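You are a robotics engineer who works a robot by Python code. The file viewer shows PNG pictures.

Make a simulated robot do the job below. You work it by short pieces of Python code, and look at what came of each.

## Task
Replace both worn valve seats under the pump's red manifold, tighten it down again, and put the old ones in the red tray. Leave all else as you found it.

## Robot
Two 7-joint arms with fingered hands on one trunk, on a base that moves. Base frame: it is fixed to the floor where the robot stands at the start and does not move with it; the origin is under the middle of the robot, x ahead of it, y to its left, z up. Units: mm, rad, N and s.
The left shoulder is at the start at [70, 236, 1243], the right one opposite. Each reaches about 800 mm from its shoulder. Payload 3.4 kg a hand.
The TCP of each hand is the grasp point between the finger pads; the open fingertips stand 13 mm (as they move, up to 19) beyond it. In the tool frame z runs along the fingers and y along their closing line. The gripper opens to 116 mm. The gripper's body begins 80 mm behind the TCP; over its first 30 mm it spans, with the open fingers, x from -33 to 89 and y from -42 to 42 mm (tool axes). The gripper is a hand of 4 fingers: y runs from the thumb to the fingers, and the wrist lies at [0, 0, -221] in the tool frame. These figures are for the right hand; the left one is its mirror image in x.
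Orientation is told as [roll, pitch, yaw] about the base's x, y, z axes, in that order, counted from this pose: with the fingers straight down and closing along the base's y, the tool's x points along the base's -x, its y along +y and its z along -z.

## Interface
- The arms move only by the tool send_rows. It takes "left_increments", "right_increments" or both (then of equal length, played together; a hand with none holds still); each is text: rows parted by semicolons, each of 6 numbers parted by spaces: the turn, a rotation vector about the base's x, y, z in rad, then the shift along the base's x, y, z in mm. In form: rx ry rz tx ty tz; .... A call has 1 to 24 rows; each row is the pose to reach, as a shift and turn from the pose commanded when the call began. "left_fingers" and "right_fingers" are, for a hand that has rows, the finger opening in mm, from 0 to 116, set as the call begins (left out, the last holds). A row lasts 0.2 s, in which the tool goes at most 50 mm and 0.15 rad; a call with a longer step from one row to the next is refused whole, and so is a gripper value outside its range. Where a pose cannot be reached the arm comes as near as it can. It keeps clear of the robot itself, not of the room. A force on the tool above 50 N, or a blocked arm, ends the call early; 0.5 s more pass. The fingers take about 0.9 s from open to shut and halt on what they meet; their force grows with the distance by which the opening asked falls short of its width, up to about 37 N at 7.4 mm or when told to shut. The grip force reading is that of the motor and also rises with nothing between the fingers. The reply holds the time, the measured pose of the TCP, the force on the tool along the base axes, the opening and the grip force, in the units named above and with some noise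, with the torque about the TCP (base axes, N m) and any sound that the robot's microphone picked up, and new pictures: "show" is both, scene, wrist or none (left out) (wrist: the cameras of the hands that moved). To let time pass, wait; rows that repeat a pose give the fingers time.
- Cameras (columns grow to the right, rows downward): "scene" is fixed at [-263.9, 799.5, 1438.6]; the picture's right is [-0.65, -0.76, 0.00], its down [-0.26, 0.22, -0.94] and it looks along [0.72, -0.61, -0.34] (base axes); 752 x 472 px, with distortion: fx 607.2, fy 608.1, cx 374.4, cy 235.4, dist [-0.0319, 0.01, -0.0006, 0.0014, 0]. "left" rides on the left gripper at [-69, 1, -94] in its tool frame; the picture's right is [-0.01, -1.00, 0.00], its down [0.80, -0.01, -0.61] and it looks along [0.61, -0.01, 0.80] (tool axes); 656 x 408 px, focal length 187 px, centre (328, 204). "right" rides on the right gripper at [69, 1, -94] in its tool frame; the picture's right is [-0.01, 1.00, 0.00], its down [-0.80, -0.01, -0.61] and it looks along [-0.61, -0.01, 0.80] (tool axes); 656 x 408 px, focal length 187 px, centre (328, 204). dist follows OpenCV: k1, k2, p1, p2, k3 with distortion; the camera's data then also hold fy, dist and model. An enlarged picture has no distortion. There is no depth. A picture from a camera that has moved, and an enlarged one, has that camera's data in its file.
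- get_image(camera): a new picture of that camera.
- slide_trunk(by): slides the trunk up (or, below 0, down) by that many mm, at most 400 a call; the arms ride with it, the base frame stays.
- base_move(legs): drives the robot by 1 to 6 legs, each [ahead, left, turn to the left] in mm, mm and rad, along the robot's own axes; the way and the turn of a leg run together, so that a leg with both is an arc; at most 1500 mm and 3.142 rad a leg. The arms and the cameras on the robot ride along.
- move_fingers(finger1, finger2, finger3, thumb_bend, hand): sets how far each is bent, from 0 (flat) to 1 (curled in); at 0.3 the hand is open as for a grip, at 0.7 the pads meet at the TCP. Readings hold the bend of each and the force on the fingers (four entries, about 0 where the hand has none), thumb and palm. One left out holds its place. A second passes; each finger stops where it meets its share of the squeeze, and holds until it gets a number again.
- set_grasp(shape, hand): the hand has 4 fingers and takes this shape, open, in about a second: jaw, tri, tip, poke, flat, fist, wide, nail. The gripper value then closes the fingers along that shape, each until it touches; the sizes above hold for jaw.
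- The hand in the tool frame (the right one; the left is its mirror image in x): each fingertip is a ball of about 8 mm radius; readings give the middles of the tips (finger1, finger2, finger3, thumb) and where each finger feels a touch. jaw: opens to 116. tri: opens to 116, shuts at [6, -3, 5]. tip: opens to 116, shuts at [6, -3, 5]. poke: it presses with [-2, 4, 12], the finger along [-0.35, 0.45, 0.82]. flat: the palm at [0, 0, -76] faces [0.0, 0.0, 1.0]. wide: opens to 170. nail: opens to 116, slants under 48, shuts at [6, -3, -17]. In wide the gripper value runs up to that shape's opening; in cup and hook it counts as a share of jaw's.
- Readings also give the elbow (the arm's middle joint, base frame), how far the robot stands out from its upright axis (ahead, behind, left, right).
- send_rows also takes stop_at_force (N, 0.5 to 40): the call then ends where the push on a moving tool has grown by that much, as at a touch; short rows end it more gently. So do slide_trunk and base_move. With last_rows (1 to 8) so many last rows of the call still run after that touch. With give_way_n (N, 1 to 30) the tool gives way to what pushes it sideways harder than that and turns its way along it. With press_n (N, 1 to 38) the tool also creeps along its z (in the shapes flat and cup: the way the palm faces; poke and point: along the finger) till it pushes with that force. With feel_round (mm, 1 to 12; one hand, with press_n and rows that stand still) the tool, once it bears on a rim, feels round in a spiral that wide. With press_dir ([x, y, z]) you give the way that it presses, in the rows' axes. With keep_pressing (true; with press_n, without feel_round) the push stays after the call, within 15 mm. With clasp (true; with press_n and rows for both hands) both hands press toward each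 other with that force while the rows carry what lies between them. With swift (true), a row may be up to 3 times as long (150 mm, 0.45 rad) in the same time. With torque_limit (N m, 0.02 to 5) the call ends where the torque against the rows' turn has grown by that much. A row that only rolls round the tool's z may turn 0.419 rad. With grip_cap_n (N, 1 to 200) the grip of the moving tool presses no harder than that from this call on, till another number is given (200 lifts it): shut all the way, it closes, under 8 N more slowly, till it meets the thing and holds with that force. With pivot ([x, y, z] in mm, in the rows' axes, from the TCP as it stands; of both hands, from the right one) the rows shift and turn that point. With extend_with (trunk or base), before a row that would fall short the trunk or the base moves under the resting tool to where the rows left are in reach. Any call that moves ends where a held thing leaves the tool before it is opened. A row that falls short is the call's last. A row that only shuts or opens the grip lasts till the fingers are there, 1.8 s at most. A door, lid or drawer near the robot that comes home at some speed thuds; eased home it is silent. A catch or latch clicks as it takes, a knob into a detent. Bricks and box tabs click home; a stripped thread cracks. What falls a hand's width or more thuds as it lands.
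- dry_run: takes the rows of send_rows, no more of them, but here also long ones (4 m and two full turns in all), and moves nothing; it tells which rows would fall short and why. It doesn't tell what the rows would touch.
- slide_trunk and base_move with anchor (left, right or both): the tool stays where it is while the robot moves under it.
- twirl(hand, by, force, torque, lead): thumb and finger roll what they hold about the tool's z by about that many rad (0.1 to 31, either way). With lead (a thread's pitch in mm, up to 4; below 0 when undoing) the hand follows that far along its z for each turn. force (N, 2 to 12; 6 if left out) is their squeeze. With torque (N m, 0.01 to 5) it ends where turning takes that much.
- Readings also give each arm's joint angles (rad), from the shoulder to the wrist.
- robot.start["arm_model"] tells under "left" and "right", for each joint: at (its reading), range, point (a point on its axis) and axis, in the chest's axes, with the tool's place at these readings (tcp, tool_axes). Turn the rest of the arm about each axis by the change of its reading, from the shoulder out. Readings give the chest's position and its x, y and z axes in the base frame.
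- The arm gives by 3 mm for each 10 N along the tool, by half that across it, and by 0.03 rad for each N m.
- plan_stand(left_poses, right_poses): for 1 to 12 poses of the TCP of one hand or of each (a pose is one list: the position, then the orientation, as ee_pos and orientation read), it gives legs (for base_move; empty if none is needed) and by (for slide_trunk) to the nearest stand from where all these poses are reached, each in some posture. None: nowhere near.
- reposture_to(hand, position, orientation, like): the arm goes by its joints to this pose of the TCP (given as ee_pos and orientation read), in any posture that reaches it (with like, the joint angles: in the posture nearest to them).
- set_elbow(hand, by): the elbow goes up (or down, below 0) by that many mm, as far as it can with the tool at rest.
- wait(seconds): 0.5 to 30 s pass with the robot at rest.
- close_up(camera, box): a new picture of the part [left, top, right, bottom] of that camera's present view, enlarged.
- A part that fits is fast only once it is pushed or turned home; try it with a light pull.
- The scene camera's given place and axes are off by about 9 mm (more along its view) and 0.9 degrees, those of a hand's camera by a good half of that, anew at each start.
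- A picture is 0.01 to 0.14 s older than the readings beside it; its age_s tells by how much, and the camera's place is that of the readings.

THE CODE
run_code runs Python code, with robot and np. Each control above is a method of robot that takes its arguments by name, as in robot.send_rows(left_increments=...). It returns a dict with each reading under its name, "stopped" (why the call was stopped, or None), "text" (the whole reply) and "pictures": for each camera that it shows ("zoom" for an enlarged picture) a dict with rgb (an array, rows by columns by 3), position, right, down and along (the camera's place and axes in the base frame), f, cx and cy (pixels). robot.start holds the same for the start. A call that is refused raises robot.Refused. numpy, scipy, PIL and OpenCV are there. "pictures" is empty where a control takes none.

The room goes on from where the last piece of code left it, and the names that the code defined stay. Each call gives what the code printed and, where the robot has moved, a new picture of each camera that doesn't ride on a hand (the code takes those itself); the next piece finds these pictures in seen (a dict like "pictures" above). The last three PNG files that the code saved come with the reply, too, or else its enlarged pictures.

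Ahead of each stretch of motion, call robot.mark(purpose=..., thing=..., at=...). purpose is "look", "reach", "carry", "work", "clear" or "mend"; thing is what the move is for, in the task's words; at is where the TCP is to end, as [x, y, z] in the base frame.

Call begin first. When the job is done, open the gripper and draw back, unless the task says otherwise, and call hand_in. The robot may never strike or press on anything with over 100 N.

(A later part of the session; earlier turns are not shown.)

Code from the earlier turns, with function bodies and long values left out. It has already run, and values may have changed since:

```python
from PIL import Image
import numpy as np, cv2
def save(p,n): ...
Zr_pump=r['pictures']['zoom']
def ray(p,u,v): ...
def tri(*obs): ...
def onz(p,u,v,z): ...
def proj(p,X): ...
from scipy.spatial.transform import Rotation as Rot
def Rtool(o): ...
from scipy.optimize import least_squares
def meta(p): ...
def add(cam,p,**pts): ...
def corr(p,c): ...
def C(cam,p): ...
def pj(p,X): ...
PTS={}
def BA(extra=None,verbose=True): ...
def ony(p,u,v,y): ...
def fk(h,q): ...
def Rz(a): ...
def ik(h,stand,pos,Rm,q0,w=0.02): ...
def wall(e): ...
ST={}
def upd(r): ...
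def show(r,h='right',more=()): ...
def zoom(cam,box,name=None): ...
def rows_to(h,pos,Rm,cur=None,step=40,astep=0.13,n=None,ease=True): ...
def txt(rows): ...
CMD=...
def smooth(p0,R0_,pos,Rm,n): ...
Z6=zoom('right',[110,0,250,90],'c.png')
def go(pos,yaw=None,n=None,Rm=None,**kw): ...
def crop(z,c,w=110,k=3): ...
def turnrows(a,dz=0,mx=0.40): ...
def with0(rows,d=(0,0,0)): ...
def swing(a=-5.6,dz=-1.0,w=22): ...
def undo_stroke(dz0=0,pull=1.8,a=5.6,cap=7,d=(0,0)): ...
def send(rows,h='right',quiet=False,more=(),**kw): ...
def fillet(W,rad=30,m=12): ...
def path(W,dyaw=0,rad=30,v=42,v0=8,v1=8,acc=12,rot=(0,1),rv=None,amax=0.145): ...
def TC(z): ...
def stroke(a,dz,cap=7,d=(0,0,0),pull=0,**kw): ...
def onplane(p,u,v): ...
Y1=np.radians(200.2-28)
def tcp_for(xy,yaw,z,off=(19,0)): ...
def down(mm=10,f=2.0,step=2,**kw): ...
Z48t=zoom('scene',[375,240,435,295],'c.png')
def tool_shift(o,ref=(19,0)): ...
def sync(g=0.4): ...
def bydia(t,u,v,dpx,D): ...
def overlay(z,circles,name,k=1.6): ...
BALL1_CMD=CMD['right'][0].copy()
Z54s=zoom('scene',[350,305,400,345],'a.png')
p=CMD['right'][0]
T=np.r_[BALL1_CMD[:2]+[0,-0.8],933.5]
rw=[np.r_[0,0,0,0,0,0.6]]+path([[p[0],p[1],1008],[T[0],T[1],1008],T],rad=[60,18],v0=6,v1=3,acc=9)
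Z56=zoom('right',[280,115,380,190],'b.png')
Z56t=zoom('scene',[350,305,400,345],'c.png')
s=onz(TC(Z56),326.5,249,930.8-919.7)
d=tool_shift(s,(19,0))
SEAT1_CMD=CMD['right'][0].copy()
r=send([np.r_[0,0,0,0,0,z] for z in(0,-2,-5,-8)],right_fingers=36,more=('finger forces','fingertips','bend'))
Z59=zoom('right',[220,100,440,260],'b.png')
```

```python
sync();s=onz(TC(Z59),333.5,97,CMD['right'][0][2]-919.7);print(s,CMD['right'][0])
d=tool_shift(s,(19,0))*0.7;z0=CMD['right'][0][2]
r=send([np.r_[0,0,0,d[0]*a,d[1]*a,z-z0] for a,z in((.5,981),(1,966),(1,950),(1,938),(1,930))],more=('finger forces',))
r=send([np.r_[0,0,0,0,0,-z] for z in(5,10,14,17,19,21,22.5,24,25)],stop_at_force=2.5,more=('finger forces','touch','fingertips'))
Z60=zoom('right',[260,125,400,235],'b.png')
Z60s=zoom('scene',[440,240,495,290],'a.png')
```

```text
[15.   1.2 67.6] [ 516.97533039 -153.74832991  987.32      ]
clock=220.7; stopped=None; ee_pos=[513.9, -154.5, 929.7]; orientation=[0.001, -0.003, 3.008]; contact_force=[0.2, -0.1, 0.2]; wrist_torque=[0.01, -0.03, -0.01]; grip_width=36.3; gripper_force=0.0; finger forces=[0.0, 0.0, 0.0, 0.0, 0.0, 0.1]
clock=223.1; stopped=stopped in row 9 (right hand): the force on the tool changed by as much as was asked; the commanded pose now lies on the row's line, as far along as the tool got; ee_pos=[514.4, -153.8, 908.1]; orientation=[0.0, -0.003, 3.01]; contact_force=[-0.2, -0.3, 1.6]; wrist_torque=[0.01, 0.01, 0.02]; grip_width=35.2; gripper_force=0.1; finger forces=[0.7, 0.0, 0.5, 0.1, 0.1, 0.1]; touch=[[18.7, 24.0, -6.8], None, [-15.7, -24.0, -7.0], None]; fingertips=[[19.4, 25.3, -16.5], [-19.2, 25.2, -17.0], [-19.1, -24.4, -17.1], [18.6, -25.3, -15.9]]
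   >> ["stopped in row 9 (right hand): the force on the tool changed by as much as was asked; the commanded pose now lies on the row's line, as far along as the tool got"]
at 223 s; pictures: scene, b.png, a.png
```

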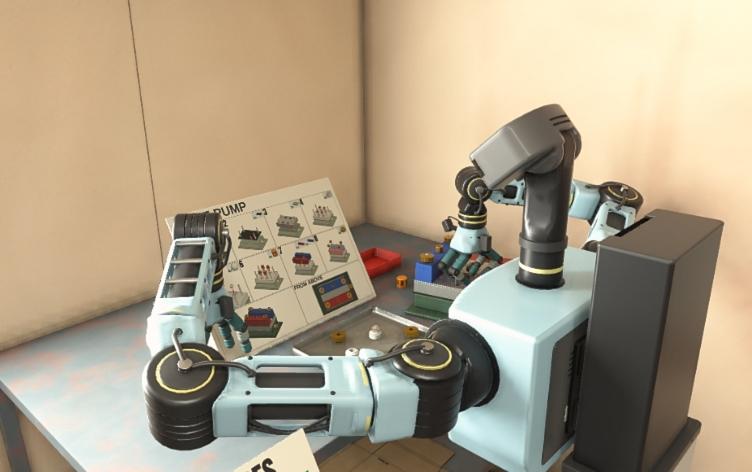

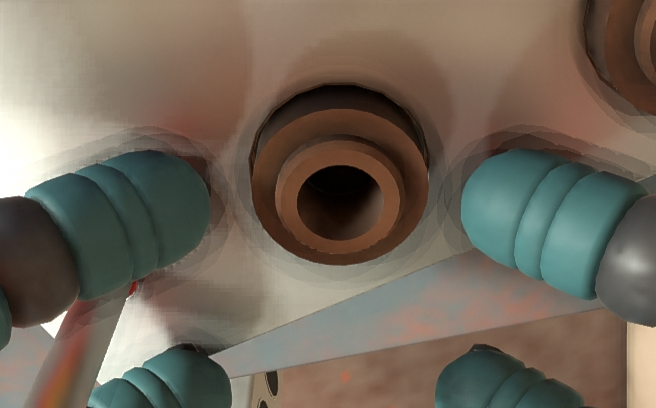

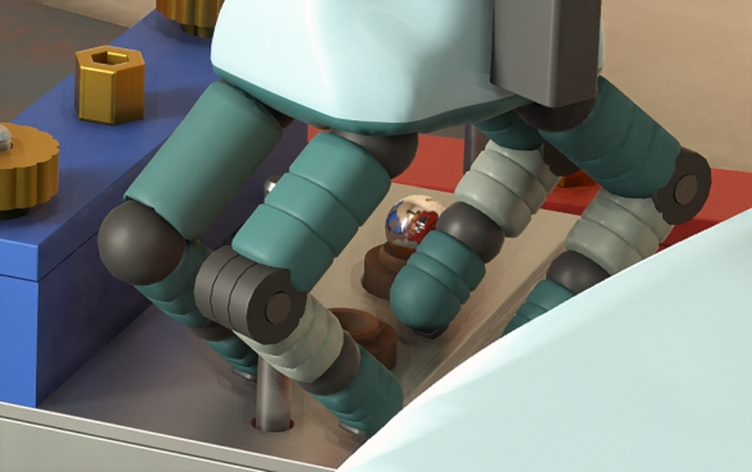

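```python
t=TC(Z60);s=onz(t,340,203,908.3-919.7);print(s,onz(t,252,186,908.3-916.3),onz(t,429,186,908.3-916.3),proj(t,[19,25.3,-11.7]),proj(t,[19,-25.3,-11.7]))
print(TC(Z59)['f'],Z59['cx'],Z59['cy'],onz(TC(Z59),333.5,97,987.5-919.7),onz(C('right',Z59),333.5,97,919.7),onz(C('right',Z60),340,203,919.7),onz(C('right',Z56),326.5,249,919.7))
overlay(Z60,[(s[0],s[1],-11.4,6,(255,0,0)),(s[0],s[1],-8,12.5,(0,255,0)),(s[0],s[1],-2.2,12.9,(0,255,255))],'a.png')
```

```text
[ 20.2   0.6 -11.4] [ 20.9 -11.6  -8. ] [20.9 13.  -8. ] [521.5 211.3] [150.  211.8]
477.9 322.9 265.2 [15.   1.2 67.8] [ 532.4 -156.1  919.7] [ 534.1 -156.3  919.7] [ 535.3 -156.3  919.7]
at 223 s; pictures: a.png
```

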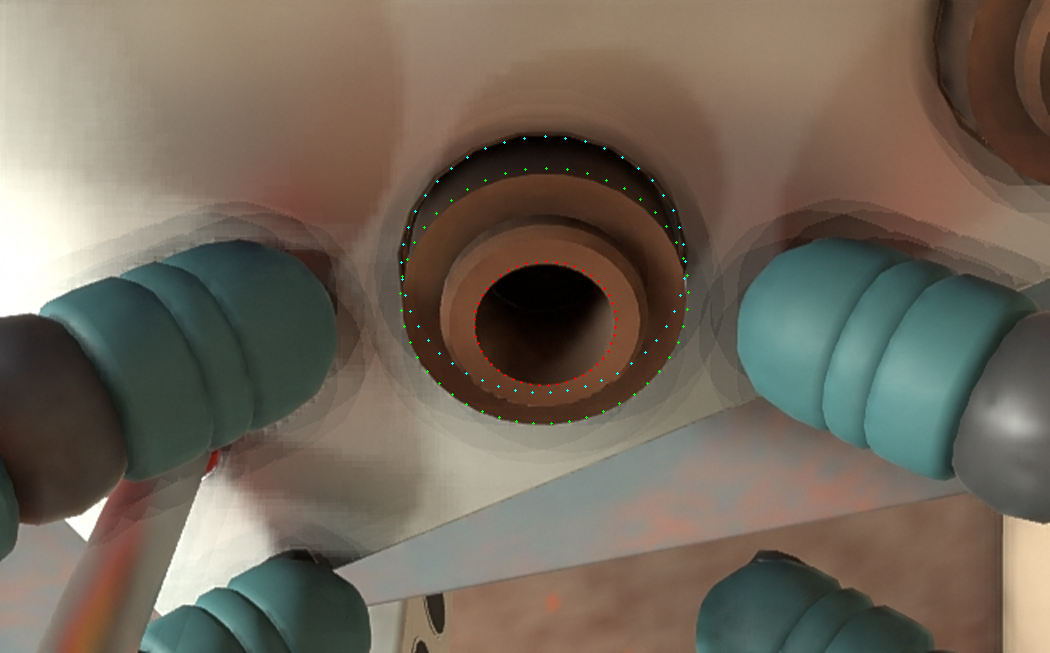

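```python
d=np.r_[0,0,0,tool_shift(s,(19.2,0.3))*[1,1,0]]
r=send([d]*5,right_fingers=0,grip_cap_n=5,press_n=3,more=('finger forces','fingertips','touch','mean force'))
SEAT1_CMD=CMD['right'][0].copy()
Z61=zoom('right',[260,125,400,235],'b.png')
Z61s=zoom('scene',[440,240,495,290],'a.png');Z61w=zoom('right',[100,0,560,280])
```

```text
clock=225.6; stopped=None; ee_pos=[515.7, -154.9, 908.1]; orientation=[0.0, -0.001, 3.01]; contact_force=[-0.2, 0.8, 2.4]; wrist_torque=[0.01, -0.06, -0.02]; grip_width=12.5; gripper_force=4.9; finger forces=[4.4, 0.0, 0.0, 0.0, 3.8, 0.1]; fingertips=[[18.6, 17.4, -17.5], [-19.1, 6.3, -17.2], [-18.1, -6.8, -19.7], [18.8, -17.4, -17.5]]; touch=[[18.2, 12.8, -13.5], None, None, [18.8, -11.9, -13.6]]; mean force=[0.28, -0.09, 2.36]
at 226 s; pictures: scene, b.png, a.png
```

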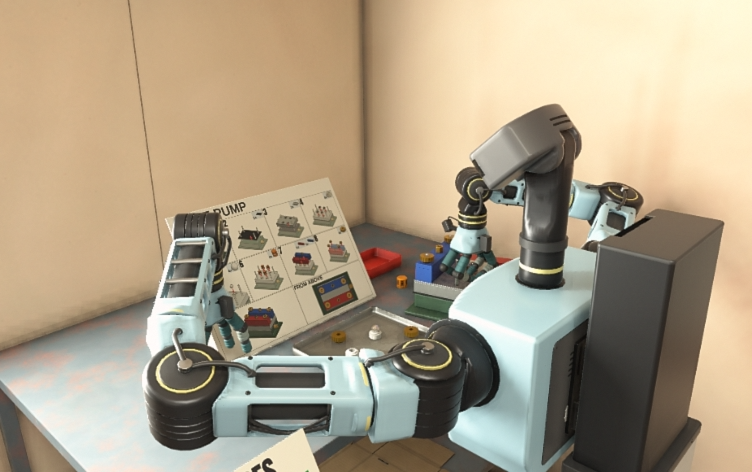

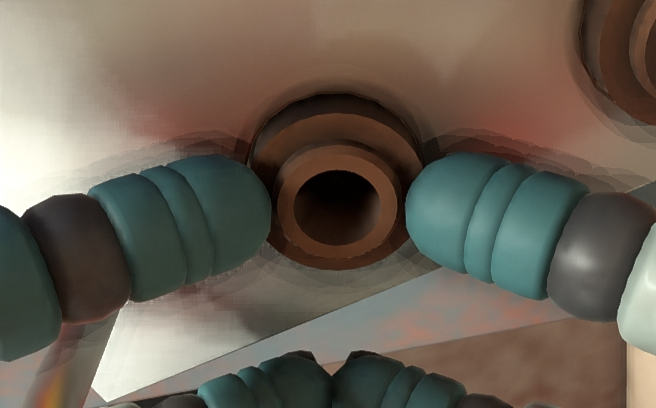

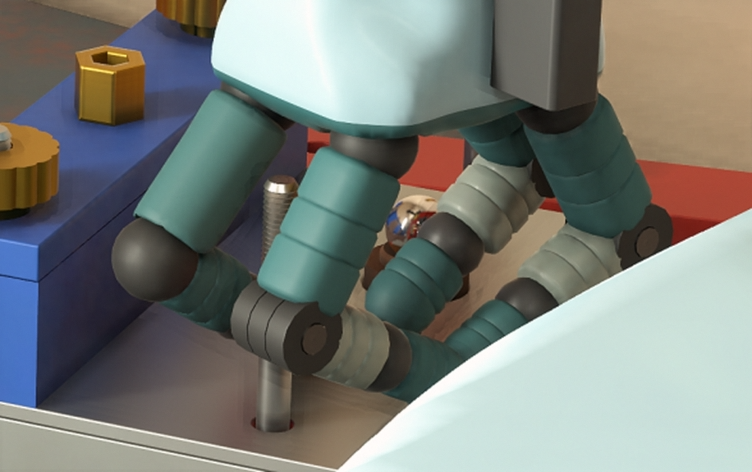

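```python
robot.mark(purpose='carry',thing='first worn valve seat, to the red tray',at=[850,-160,850])
r=send([np.r_[0,0,0,0,0,z] for z in(2,5,9)],more=('finger forces','fingertips','touch'))
Z62=zoom('right',[260,125,400,235],'c.png')
r=robot.wait(seconds=1.5);show(r,'right',('finger forces','fingertips','touch'))
Z63=zoom('right',[260,125,400,235],'b.png')
Z63s=zoom('scene',[440,240,495,290],'a.png')
```

```text
clock=226.8; stopped=None; ee_pos=[516.0, -154.1, 914.3]; orientation=[0.0, -0.003, 3.01]; contact_force=[-0.7, -0.5, 0.1]; wrist_torque=[0.01, -0.04, 0.0]; grip_width=11.0; gripper_force=5.3; finger forces=[1.5, 0.1, 0.0, 0.1, 1.5, 0.0]; fingertips=[[18.8, 14.5, -19.4], [-19.1, 6.3, -17.2], [-18.1, -6.8, -19.7], [19.2, -14.3, -19.4]]; touch=[[17.4, 12.5, -10.4], None, None, [20.4, -12.6, -10.5]]
clock=228.3; stopped=None; ee_pos=[516.0, -154.1, 914.2]; orientation=[0.0, -0.003, 3.01]; contact_force=[-0.4, -0.8, -0.2]; wrist_torque=[-0.02, -0.01, -0.02]; grip_width=10.6; gripper_force=5.4; finger forces=[2.2, 0.1, 0.0, 0.1, 2.2, 0.0]; fingertips=[[18.7, 16.1, -18.0], [-19.1, 6.3, -17.2], [-18.1, -6.8, -19.7], [19.2, -14.3, -19.4]]; touch=[[17.6, 12.1, -9.2], None, None, [20.9, -12.0, -9.6]]
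at 228 s; pictures: scene, c.png, b.png, a.png
```

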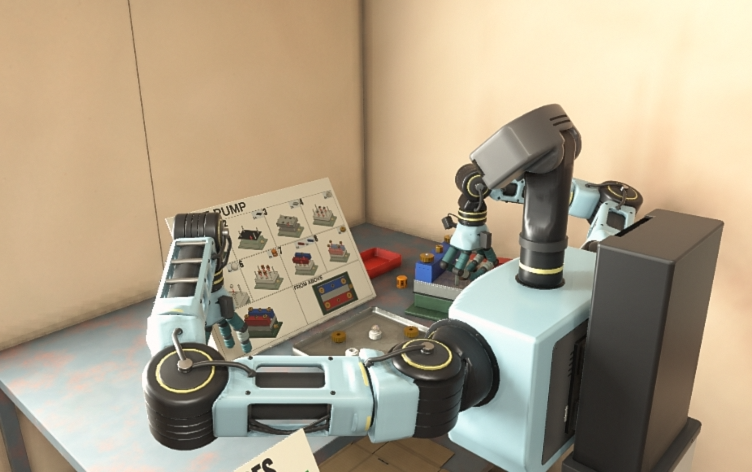

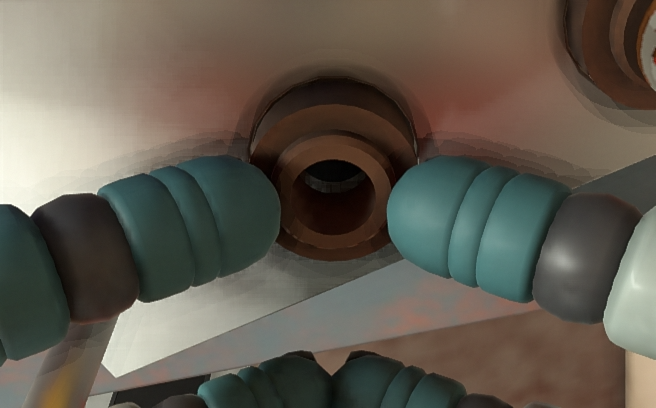

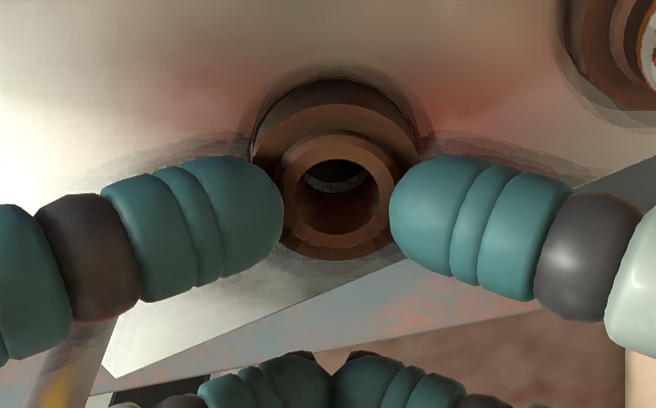

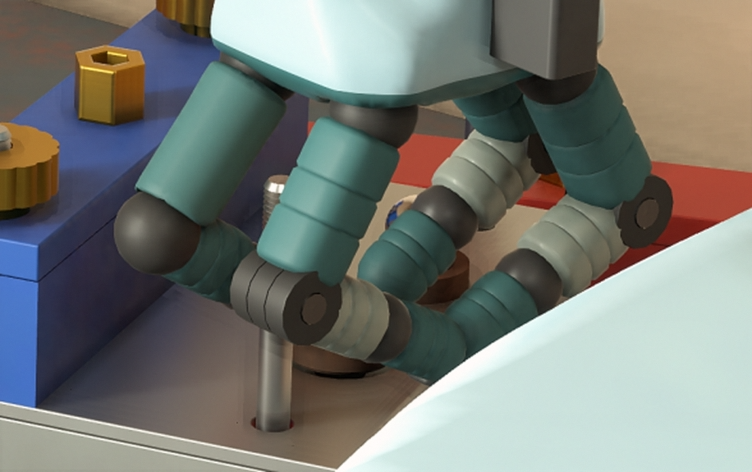

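```python
c=C('scene',Z48t);c6=C('right',Z6);cr=C('right',Zr_pump)
print(tri((c,120,66),(cr,199,383)),tri((c,344,129),(cr,195,338)),tri((c,62,259),(c6,358,229)))
for z in (862,866):
    print(z,'scene near edge',onz(c,100,240,z),onz(c,320,141,z),'far edge',onz(c,5,103,z),onz(c,95,68,z),'right',onz(c,150,68,z),onz(c,320,117,z))
    print('  cam near edge',onz(c6,336,3,z),onz(c6,362,200,z),'left',onz(c6,160,180,z),onz(c6,340,227,z),'far',onz(c6,61,3,z),onz(c6,100,130,z))
print('floor',onz(c,120,140,838),onz(c6,165,168,838))
```

```text
(array([ 904. , -222.8,  864.1]), [0.6, 0.6]) (array([ 814.6, -234.7,  866.1]), [1.8, 1.8]) (array([792. , -99.9, 867.5]), [2.2, 2.2])
862 scene near edge [ 801.9 -125.5  862. ] [ 816.1 -227.2  862. ] far edge [ 906.5 -177.4  862. ] [ 910.9 -218.6  862. ] right [ 899.  -231.4  862. ] [ 830.9 -241.3  862. ]
  cam near edge [ 798.3 -166.4  862. ] [ 794.8 -108.4  862. ] left [872.2 -87.7 862. ] [804.3 -95.8 862. ] far [ 895.3 -132.3  862. ] [891.3 -96.9 862. ]
866 scene near edge [ 794.5 -119.2  866. ] [ 808.6 -220.2  866. ] far edge [ 898.4 -170.7  866. ] [ 902.8 -211.6  866. ] right [ 891.  -224.3  866. ] [ 823.4 -234.1  866. ]
  cam near edge [ 796.  -166.5  866. ] [ 792.5 -108.9  866. ] left [869.3 -88.4 866. ] [802.  -96.5 866. ] far [ 892.2 -132.7  866. ] [888.2 -97.5 866. ]
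floor [ 904.6 -223.3  838. ] [886.8 -88.2 838. ]
at 228 s; pictures: none, as the robot has not moved
```

```python
R_RED=Rot.from_rotvec(0.28*np.array([np.sin(.12),-np.cos(.12),0])).as_matrix()@Rtool([0,0,3.26]);print(R_RED[:,2])
def rv_to(Rm): return Rot.from_matrix(Rm@CMD['right'][1].T).as_rotvec()
sync(0.7);p=CMD['right'][0]
rw=path([[p[0],p[1],996],[700,-158,996],[846,-161,915],[846,-161,860]],rv=rv_to(R_RED),rad=[16,60,30],v=38,v0=5,v1=5,acc=8,rot=(0.35,0.8));print(len(rw))
d=robot.dry_run(right_increments=txt(rw));print(d['text'].split('\n')[0]);assert 'every row' in d['text']
r=send(rw,more=('finger forces','touch','joint angles'))
Z64=zoom('right',[0,0,656,408],'b.png')
Z64s=zoom('scene',[345,225,425,295],'a.png');Z64p=zoom('scene',[440,240,495,290],'c.png')
```

```text
[ 0.27436827  0.03308314 -0.96105544]
17
every row is in reach
clock=232.6; stopped=None; ee_pos=[847.2, -159.7, 859.1]; orientation=[0.002, 0.275, -3.025]; contact_force=[0.2, -0.3, -0.1]; wrist_torque=[-0.01, 0.01, -0.02]; grip_width=8.8; gripper_force=4.9; finger forces=[1.6, 0.1, 0.1, 0.0, 1.6, 0.0]; touch=[[19.5, 11.9, -10.4], None, None, [18.8, -12.1, -10.5]]; joint angles=[1.71, 0.454, -1.766, 0.585, -1.417, 1.325, -1.471]
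at 233 s; pictures: scene, b.png, a.png, c.png
```

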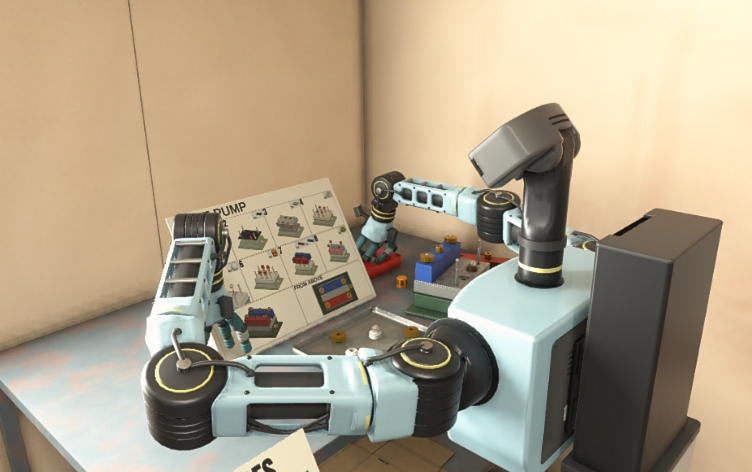

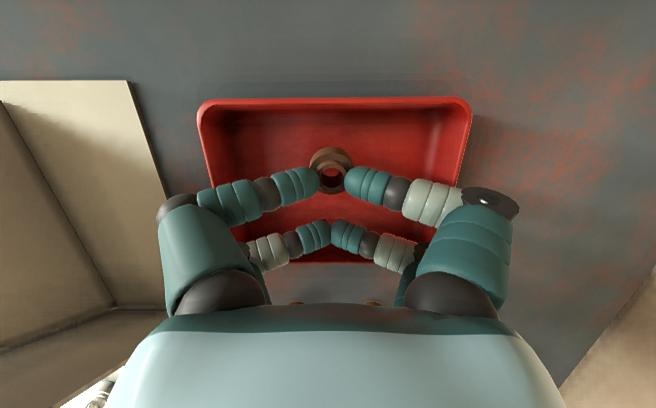

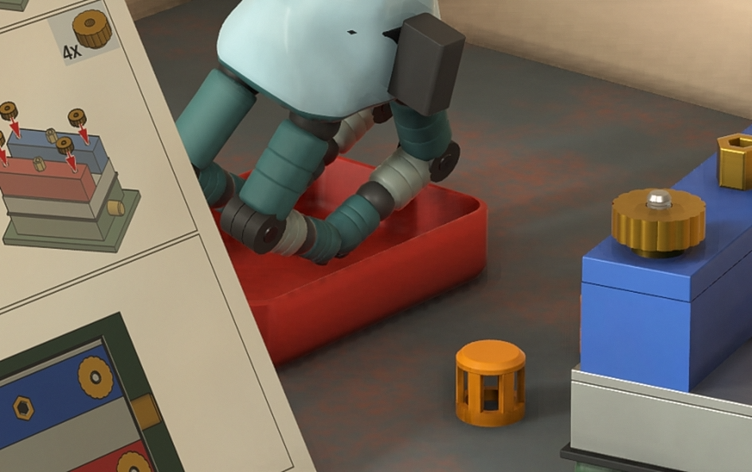

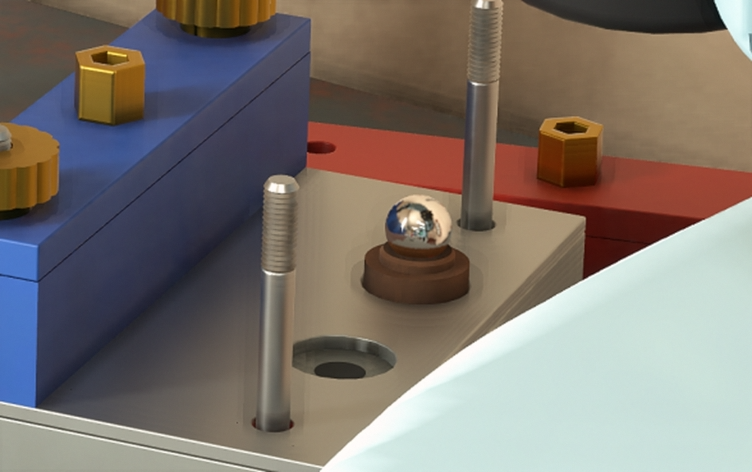

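```python
q=np.array(ST['right_joint angles']);t,R2,pts=fk('right',q);B=np.array(ST['chest axes']).T;c=np.array(ST['chest position'])
el,wr=B@pts[3]+c,B@pts[5]+c;print(ST['right_elbow'],el.round(),wr.round())
for n in('sA','sB','bA','bB'):
    P=PTS[n]+[0,0,4.3];s=np.clip((P-el)@(wr-el)/np.sum((wr-el)**2),0,1);print(n,round(s,2),np.linalg.norm(el+s*(wr-el)-P).round(1),np.linalg.norm(el-P).round(1))
za=zoom('scene',[400,170,560,290],'a.png')
c=C('right',Z64);print([onz(c,u,v,865) for u,v in((197,115),(473,115),(335,97),(335,262))])
```

```text
[481.8, -205.6, 1062.7] [ 482. -204. 1059.] [ 785. -169. 1073.]
sA 0.14 120.1 127.6
sB 0.24 103.0 127.1
bA 0.36 134.0 174.0
bB 0.47 98.6 173.1
[array([886.2, -90. , 865. ]), array([ 901.4, -226. ,  865. ]), array([ 901.6, -157.2,  865. ]), array([ 805. , -169.4,  865. ])]
at 233 s; pictures: a.png
```

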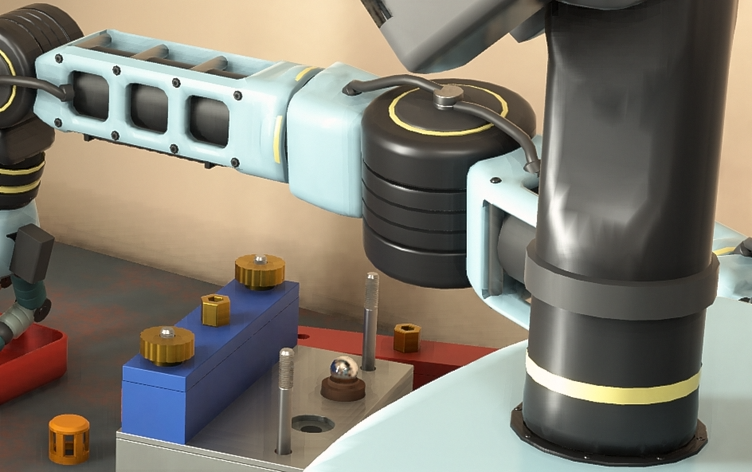

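```python
sync(0.6);d=np.array([850,-174,849])-CMD['right'][0]
r=send([np.r_[0,0,0,d[0]*a,d[1]*a,d[2]*b] for a,b in((.3,.1),(.7,.35),(1,.7),(1,1))],stop_at_force=2,more=('finger forces',))
robot.mark(purpose='clear',thing='first worn valve seat',at=[850,-174,900])
r=send([np.zeros(6)]*2,right_fingers=34,more=('finger forces',))
Z65=zoom('right',[180,60,490,290],'b.png')
```

```text
clock=233.9; stopped=None; ee_pos=[849.2, -175.3, 850.8]; orientation=[0.0, 0.275, -3.025]; contact_force=[0.3, -0.6, -0.4]; wrist_torque=[0.01, 0.0, 0.02]; grip_width=8.8; gripper_force=5.1; finger forces=[2.5, 0.1, 0.0, 0.0, 2.5, 0.0]
clock=235.2; stopped=None; ee_pos=[849.3, -175.2, 851.0]; orientation=[0.002, 0.275, -3.027]; contact_force=[0.8, -0.3, -0.3]; wrist_torque=[0.02, 0.01, -0.02]; grip_width=33.1; gripper_force=0.1; finger forces=[0.0, 0.1, 0.0, 0.1, 0.1, 0.1]
at 235 s; pictures: scene, b.png
```

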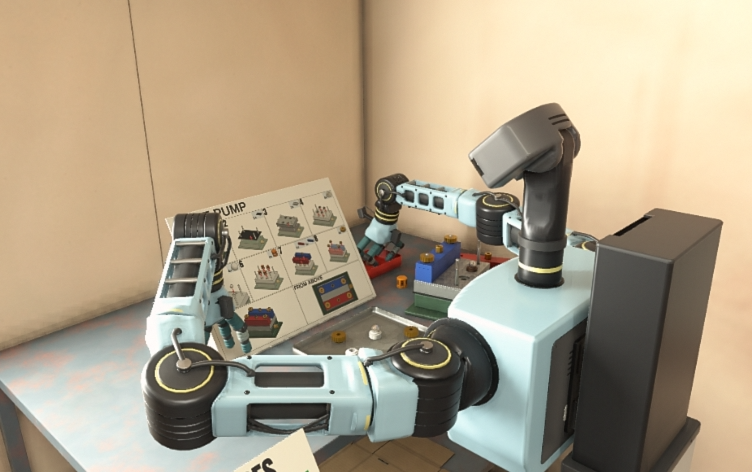

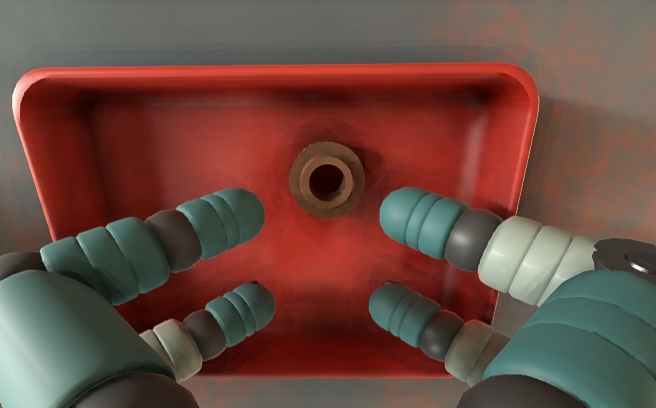

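```python
N1b=onz(C('scene',Z56t),379,325,849.7+0)[:2];print('scene est',N1b, 'before',onz(C('scene',Z54s),373,325,849.7))
N1=np.array([564.6,79.0])+np.array([-0.3,-1.5])
sync(0.6);p=CMD['right'][0];T=tcp_for(N1,Y1,844)
robot.mark(purpose='reach',thing='first new valve seat',at=[round(T[0],1),round(T[1],1),839])
rw=path([[p[0]-3,p[1],925],[700,-160,1002],[T[0],T[1],1000],T],rv=rv_to(Rtool([0,0,Y1])),rad=[35,60,70],v=44,v0=8,v1=3,acc=10,rot=(0.12,0.5));print(len(rw))
d=robot.dry_run(right_increments=txt(rw));print(d['text'].split('\n')[0]);assert 'every row' in d['text']
r=send(rw,right_fingers=37,more=('finger forces','joint angles'));sync();print(CMD['right'][0])
Z66=zoom('right',[260,125,400,235],'b.png')
Z66s=zoom('scene',[345,300,405,350],'a.png')
```

```text
scene est [563.2  76.5] before [563.9  77.3 849.7]
19
every row is in reach
clock=240.1; stopped=None; ee_pos=[545.7, 82.0, 844.9]; orientation=[-0.002, 0.0, 3.0]; contact_force=[0.0, -0.5, 0.6]; wrist_torque=[0.02, 0.02, -0.03]; grip_width=37.4; gripper_force=0.0; finger forces=[0.0, 0.0, 0.0, 0.0, 0.1, 0.0]; joint angles=[1.962, 0.471, -1.859, 1.868, -1.265, 1.375, -0.024]
[545.56547462  80.84715753 844.36      ]
at 240 s; pictures: scene, b.png, a.png
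```

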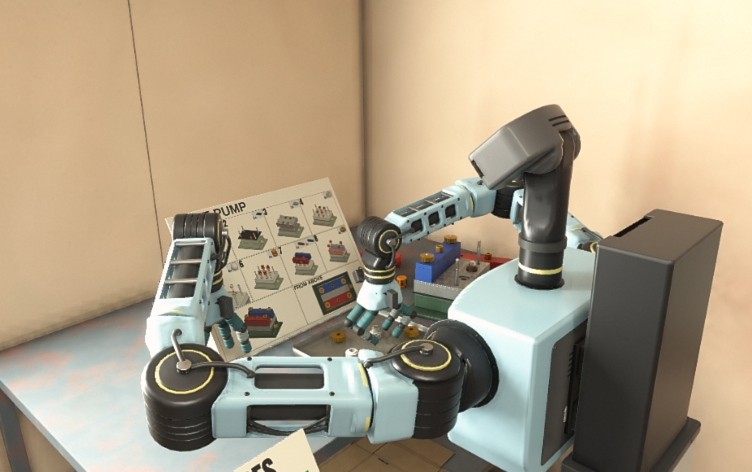

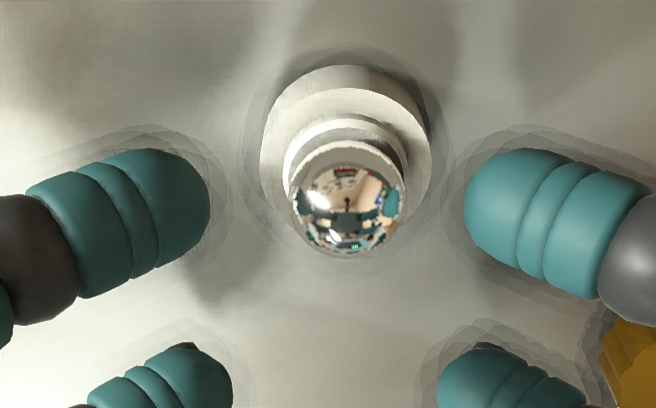

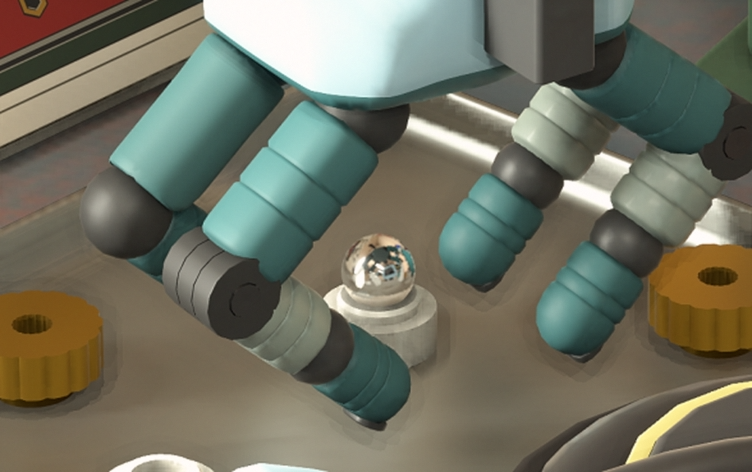

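```python
from scipy.ndimage import map_coordinates,gaussian_filter
from scipy.optimize import minimize
def pjn(t,P):
    d=P-t['position'];z=d@t['along'];return np.c_[t['cx']+t['f']*(d@t['right'])/z,t['cy']+t['f']*(d@t['down'])/z]
def fitc(z,x0,circs,freez=True,sig=1.0,t=None):
    # circs: (dz, radius, a0, a1) in degrees about the tool x axis
    t=t or TC(z);im=z['rgb'].astype(float)
    gx=np.stack([gaussian_filter(im[...,k],sig,order=(0,1)) for k in range(3)]);gy=np.stack([gaussian_filter(im[...,k],sig,order=(1,0)) for k in range(3)])
    def score(x):
        zz=x[2] if freez else x0[2];S=0
        for dz,rr,a0,a1 in circs:
            a=np.radians(np.linspace(a0,a1,int(abs(a1-a0)/3)+2))
            P=np.c_[x[0]+rr*np.cos(a),x[1]+rr*np.sin(a),np.full_like(a,zz+dz)];q=pjn(t,P)
            tg=np.gradient(q,axis=0);nr=np.c_[tg[:,1],-tg[:,0]];nr/=np.linalg.norm(nr,axis=1)[:,None]
            g=np.array([map_coordinates(gx[k],q[:,::-1].T,order=1)*nr[:,0]+map_coordinates(gy[k],q[:,::-1].T,order=1)*nr[:,1] for k in range(3)])
            S+=np.sqrt(np.linalg.norm(g,axis=0)).sum()
        return -S
    best=None;rng=np.random.default_rng(0)
    for i in range(14):
        st=np.array(x0,float)+rng.normal(0,[.4,.3,.8])*(i>0)
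        s=minimize(score,st,method='Nelder-Mead',options=dict(xatol=.02,fatol=.01,initial_simplex=st+np.r_[np.zeros((1,3)),np.eye(3)*.4]))
        if best is None or s.fun<best.fun: best=s
    x=best.x.copy()
    if not freez: x[2]=x0[2]
    return x.round(2)
for rr in (12.3,12.4,12.5): print(rr,fitc(Z60,[20.4,0.6,-8],[(0,rr,0,360)]),fitc(Z56,[20.3,-1,14.5],[(0,rr,0,360)]),fitc(Z66,[21,1.3,-4],[(0,rr,-120,120)]))
s=fitc(Z66,[21,1.3,-4],[(0,12.4,-120,120)])
overlay(Z66,[(s[0],s[1],s[2],12.4,(0,200,0)),(s[0],s[1],s[2]+9.5,12.4,(0,0,255)),(s[0],s[1],s[2]-2.5,9,(255,0,0))],'a.png')
print(bydia(TC(Z66),348,199,118,16.0))
```

```text
12.3 [20.04  0.58 -8.33] [19.96 -0.97 14.  ] [21.15  1.4  -4.08]
12.4 [19.66  0.59 -7.64] [19.57 -0.97 14.88] [20.77  1.43 -3.34]
12.5 [19.26  0.61 -6.94] [19.18 -0.96 15.75] [20.39  1.45 -2.62]
[ 20.6   1.7 -11. ]
at 240 s; pictures: a.png
```

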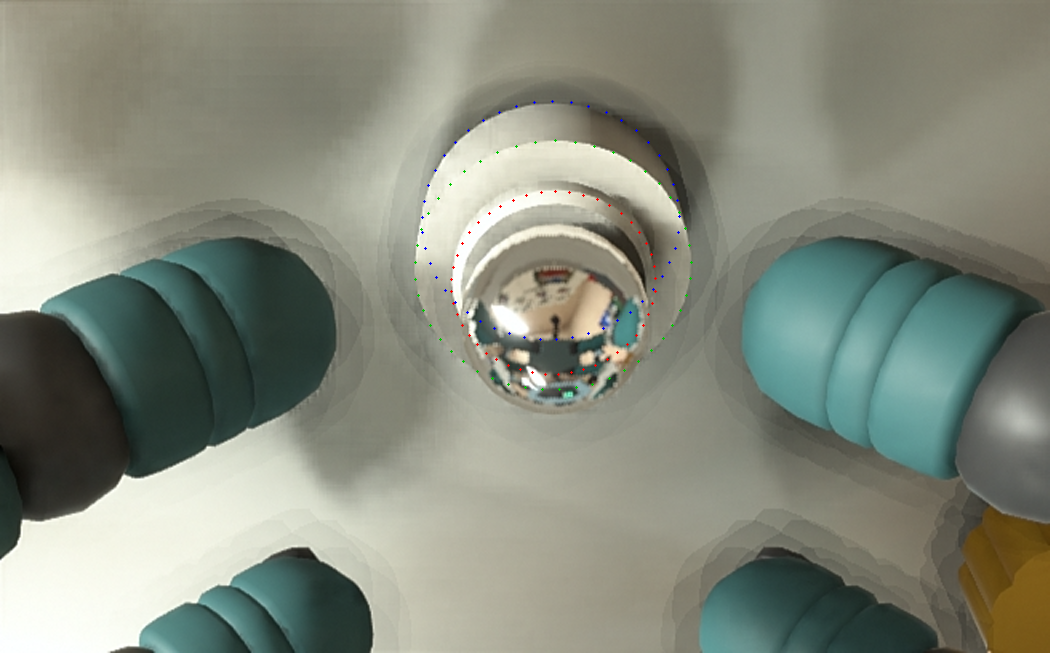

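```python
RS=12.35
d=tool_shift((20.95,1.4),(19.2,0.2))*[1,1,0]
r=send([np.r_[0,0,0,d[0]*a,d[1]*a,-z] for a,z in((.6,3),(1,6),(1,7.3))],stop_at_force=2,more=('finger forces',))
Z67=zoom('right',[260,125,400,235]);s=fitc(Z67,[19.2,0.2,-11],[(0,RS,-120,120)]);print('before closing',s)
assert abs(s[0]-19.2)<1.5 and abs(s[1])<1.8
d=np.r_[0,0,0,tool_shift(s,(19.2,0.2))*[.7,.7,0]+[0,0,np.clip(-11.1-s[2],-1,1)*0.7]]
r=send([d]*6,right_fingers=0,grip_cap_n=4,more=('finger forces','fingertips','touch'))
Z68=zoom('right',[260,125,400,235],'c.png');print(fitc(Z68,[19.2,0.2,-11],[(0,RS,-60,60)]))
Z68s=zoom('scene',[345,300,405,350],'a.png')
```

```text
clock=241.2; stopped=None; ee_pos=[547.9, 78.9, 838.5]; orientation=[-0.002, 0.0, 3.0]; contact_force=[-0.2, -0.6, 0.0]; wrist_torque=[0.01, 0.01, -0.01]; grip_width=37.4; gripper_force=0.0; finger forces=[0.0, 0.0, 0.1, 0.1, 0.0, 0.0]
before closing [ 17.98   0.12 -10.67]
clock=243.3; stopped=None; ee_pos=[545.4, 79.4, 837.1]; orientation=[-0.002, 0.0, 3.0]; contact_force=[0.3, 0.0, 0.4]; wrist_torque=[-0.03, -0.01, -0.01]; grip_width=13.5; gripper_force=4.1; finger forces=[3.1, 0.0, 0.0, 0.1, 3.2, 0.0]; fingertips=[[18.8, 18.8, -18.0], [-19.1, 5.6, -18.1], [-18.1, -6.7, -17.3], [18.9, -18.5, -18.3]]; touch=[[18.9, 13.0, -17.6], None, None, [18.6, -11.3, -18.1]]
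[18.66  0.39 -3.01]
at 243 s; pictures: scene, c.png, a.png
```

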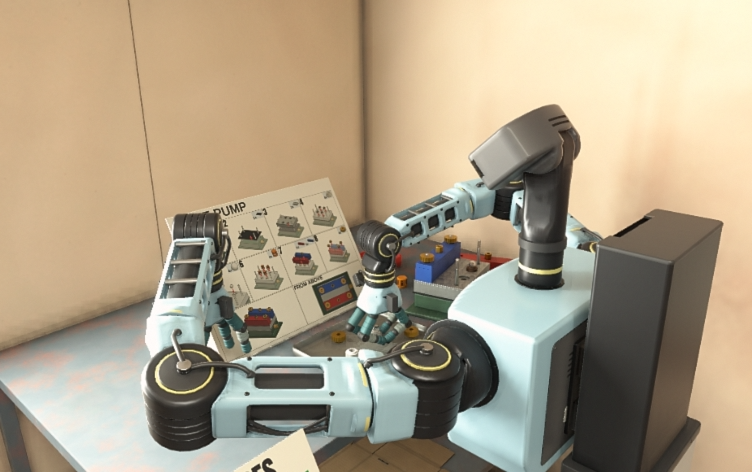

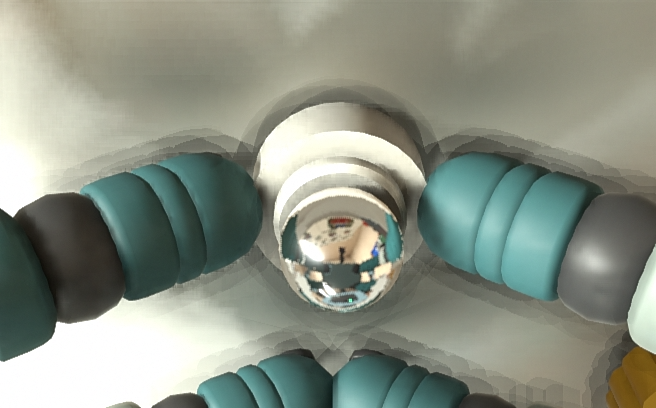

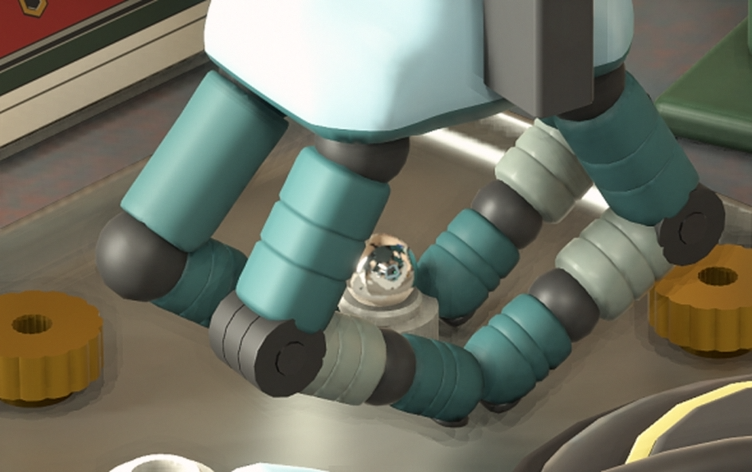

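```python
sync(0.5);p=CMD['right'][0];T=np.array([515.7,-154.6,919])
robot.mark(purpose='carry',thing='first new valve seat with its ball, to the first pocket',at=[515.7,-154.6,908])
rw=path([[p[0],p[1],1000],[T[0],T[1],1000],T],rad=[60,18],v=32,v0=3,v1=3,acc=6);print(len(rw))
r=send(rw,more=('finger forces','touch'));sync();print(CMD['right'][0])
Z69=zoom('right',[260,125,400,235],'b.png');Z69w=zoom('right',[100,0,560,280],'c.png')
Z69s=zoom('scene',[440,240,495,290],'a.png')
```

```text
20
clock=248.1; stopped=None; ee_pos=[515.8, -155.5, 918.6]; orientation=[-0.002, 0.0, 3.0]; contact_force=[-0.8, 0.6, 0.0]; wrist_torque=[-0.06, 0.02, 0.03]; grip_width=13.2; gripper_force=3.9; finger forces=[3.4, 0.0, 0.0, 0.0, 3.4, 0.0]; touch=[[19.0, 13.3, -16.4], None, None, [18.0, -10.8, -18.2]]
[ 515.74 -154.96  918.84]
at 248 s; pictures: scene, b.png, c.png, a.png
```

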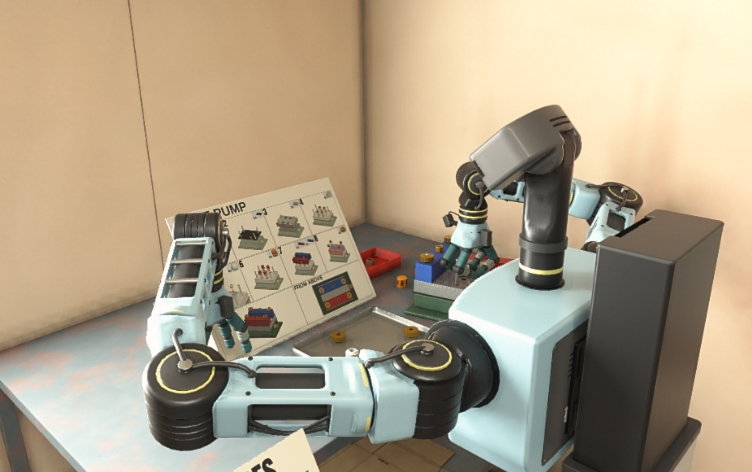

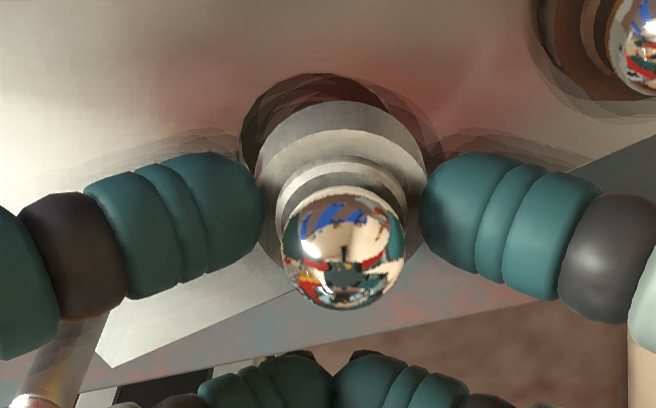

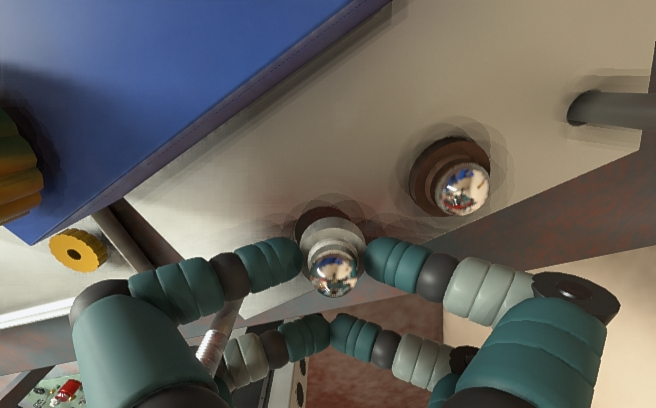

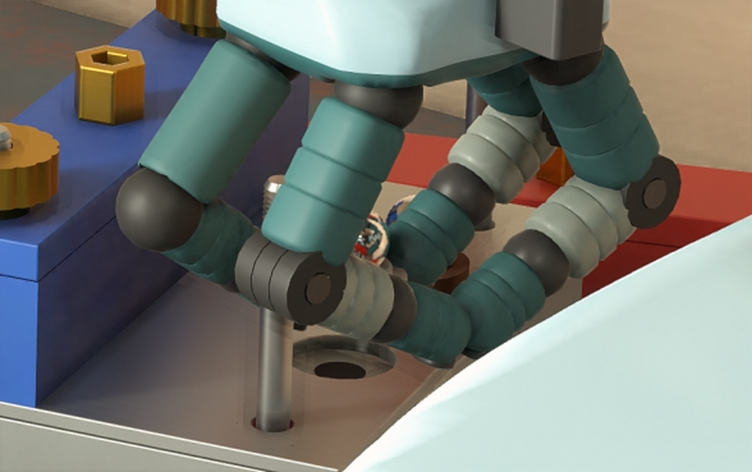

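```python
Image.fromarray(np.vstack([Z61w['rgb'],Z69w['rgb']])).resize((984,1224),Image.BICUBIC).save('a.png')
print('ref pocket',fitc(Z60,[20.2,0.6,-2.2],[(0,12.9,-80,80)],freez=False),fitc(Z61,[19.5,0.3,-2.2],[(0,12.9,-60,60)],freez=False),'ref seat',fitc(Z61,[19.3,0.3,-8],[(0,RS,-60,60),(0,RS,130,230),(-3.4,6,0,360)]))
for zz in (7.5,8.5,9.5): print(zz,fitc(Z69,[18.5,-2.3,zz],[(0,12.9,-85,25)],freez=False),onz(TC(Z69),114,367,zz))
print('ref corner',onz(TC(Z61),107,401,-2.2))
for zz in (-11,-11.5): print('held',fitc(Z69,[19,0.8,zz],[(0,RS,-60,60),(9.2,RS,-40,40)],freez=False),onz(TC(Z69),344,248,zz-8.7))
print(bydia(TC(Z69),344,248,126,16))
```

```text
ref pocket [20.29  0.38 -2.2 ] [19.05 -0.15 -2.2 ] ref seat [19.44  0.19 -8.46]
7.5 [18.37 -2.28  7.5 ] [-28.4 -43.6   7.5]
8.5 [18.   -2.38  8.5 ] [-29.3 -44.    8.5]
9.5 [17.66 -2.42  9.5 ] [-30.3 -44.4   9.5]
ref corner [-27.9 -42.5  -2.2]
held [ 18.41   0.81 -11.  ] [ 18.4   1.  -19.7]
held [ 18.63   0.77 -11.5 ] [ 18.7   1.  -20.2]
[ 18.6   1.  -20.1]
at 248 s; pictures: a.png
```

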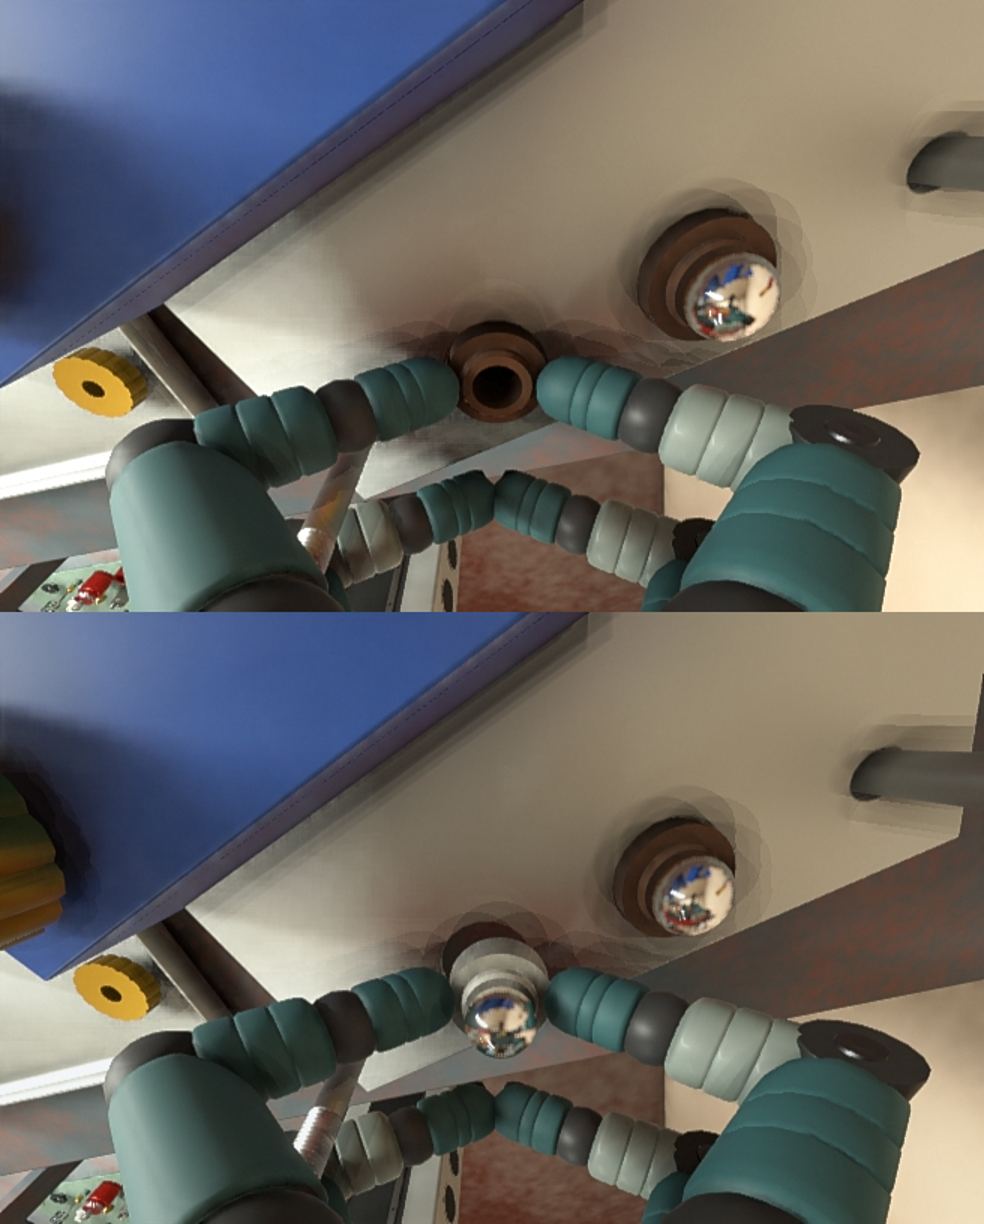

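```python
def plane_reg(refs,nows,zref):
    A=np.array([onz_(TC(z),u,v,zref) for z,u,v in refs])[:,:2]
    def f(x):
        Bq=np.array([onz_(TC(z),u,v,x[2]) for z,u,v in nows])[:,:2]
        c,s_=np.cos(x[3]),np.sin(x[3]);return ((A-[19,0])@np.array([[c,s_],[-s_,c]])+[19,0]+x[:2]-Bq).ravel()
    s=least_squares(f,[0,0,8,0]);return s.x.round(3),np.abs(s.fun).max().round(2)
def onz_(p,u,v,z):
    o,d=ray(p,u,v);return o+d*(z-o[2])/d[2]
k=1.5
print(plane_reg([(Z61w,163/k,302/k),(Z61w,907/k,180/k),(Z61,107,401)],[(Z69w,186/k,297/k),(Z69w,851/k,175/k),(Z69,114,367)],-2.2))
```

```text
(array([-1.23 , -2.276,  8.84 , -0.015]), np.float64(0.15))
at 248 s; pictures: none, as the robot has not moved
```

```python
d=tool_shift((17.9,-2.35),(18.6,0.85))*[1,1,0]
r=send([np.r_[0,0,0,d[0]*a,d[1]*a,-z] for a,z in((.6,2),(1,5),(1,7),(1,7))],stop_at_force=2,more=('finger forces',))
Z70=zoom('right',[260,125,400,235],'b.png');Z70w=zoom('right',[100,0,560,280])
Image.fromarray(Z70w['rgb']).resize((984,612),Image.BICUBIC).save('a.png')
```

```text
clock=249.3; stopped=None; ee_pos=[514.5, -152.3, 911.2]; orientation=[-0.002, 0.0, 3.0]; contact_force=[-0.3, 0.4, -0.9]; wrist_torque=[0.01, -0.01, 0.01]; grip_width=13.2; gripper_force=3.7; finger forces=[3.4, 0.0, 0.0, 0.0, 3.4, 0.0]
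at 249 s; pictures: scene, b.png, a.png
```

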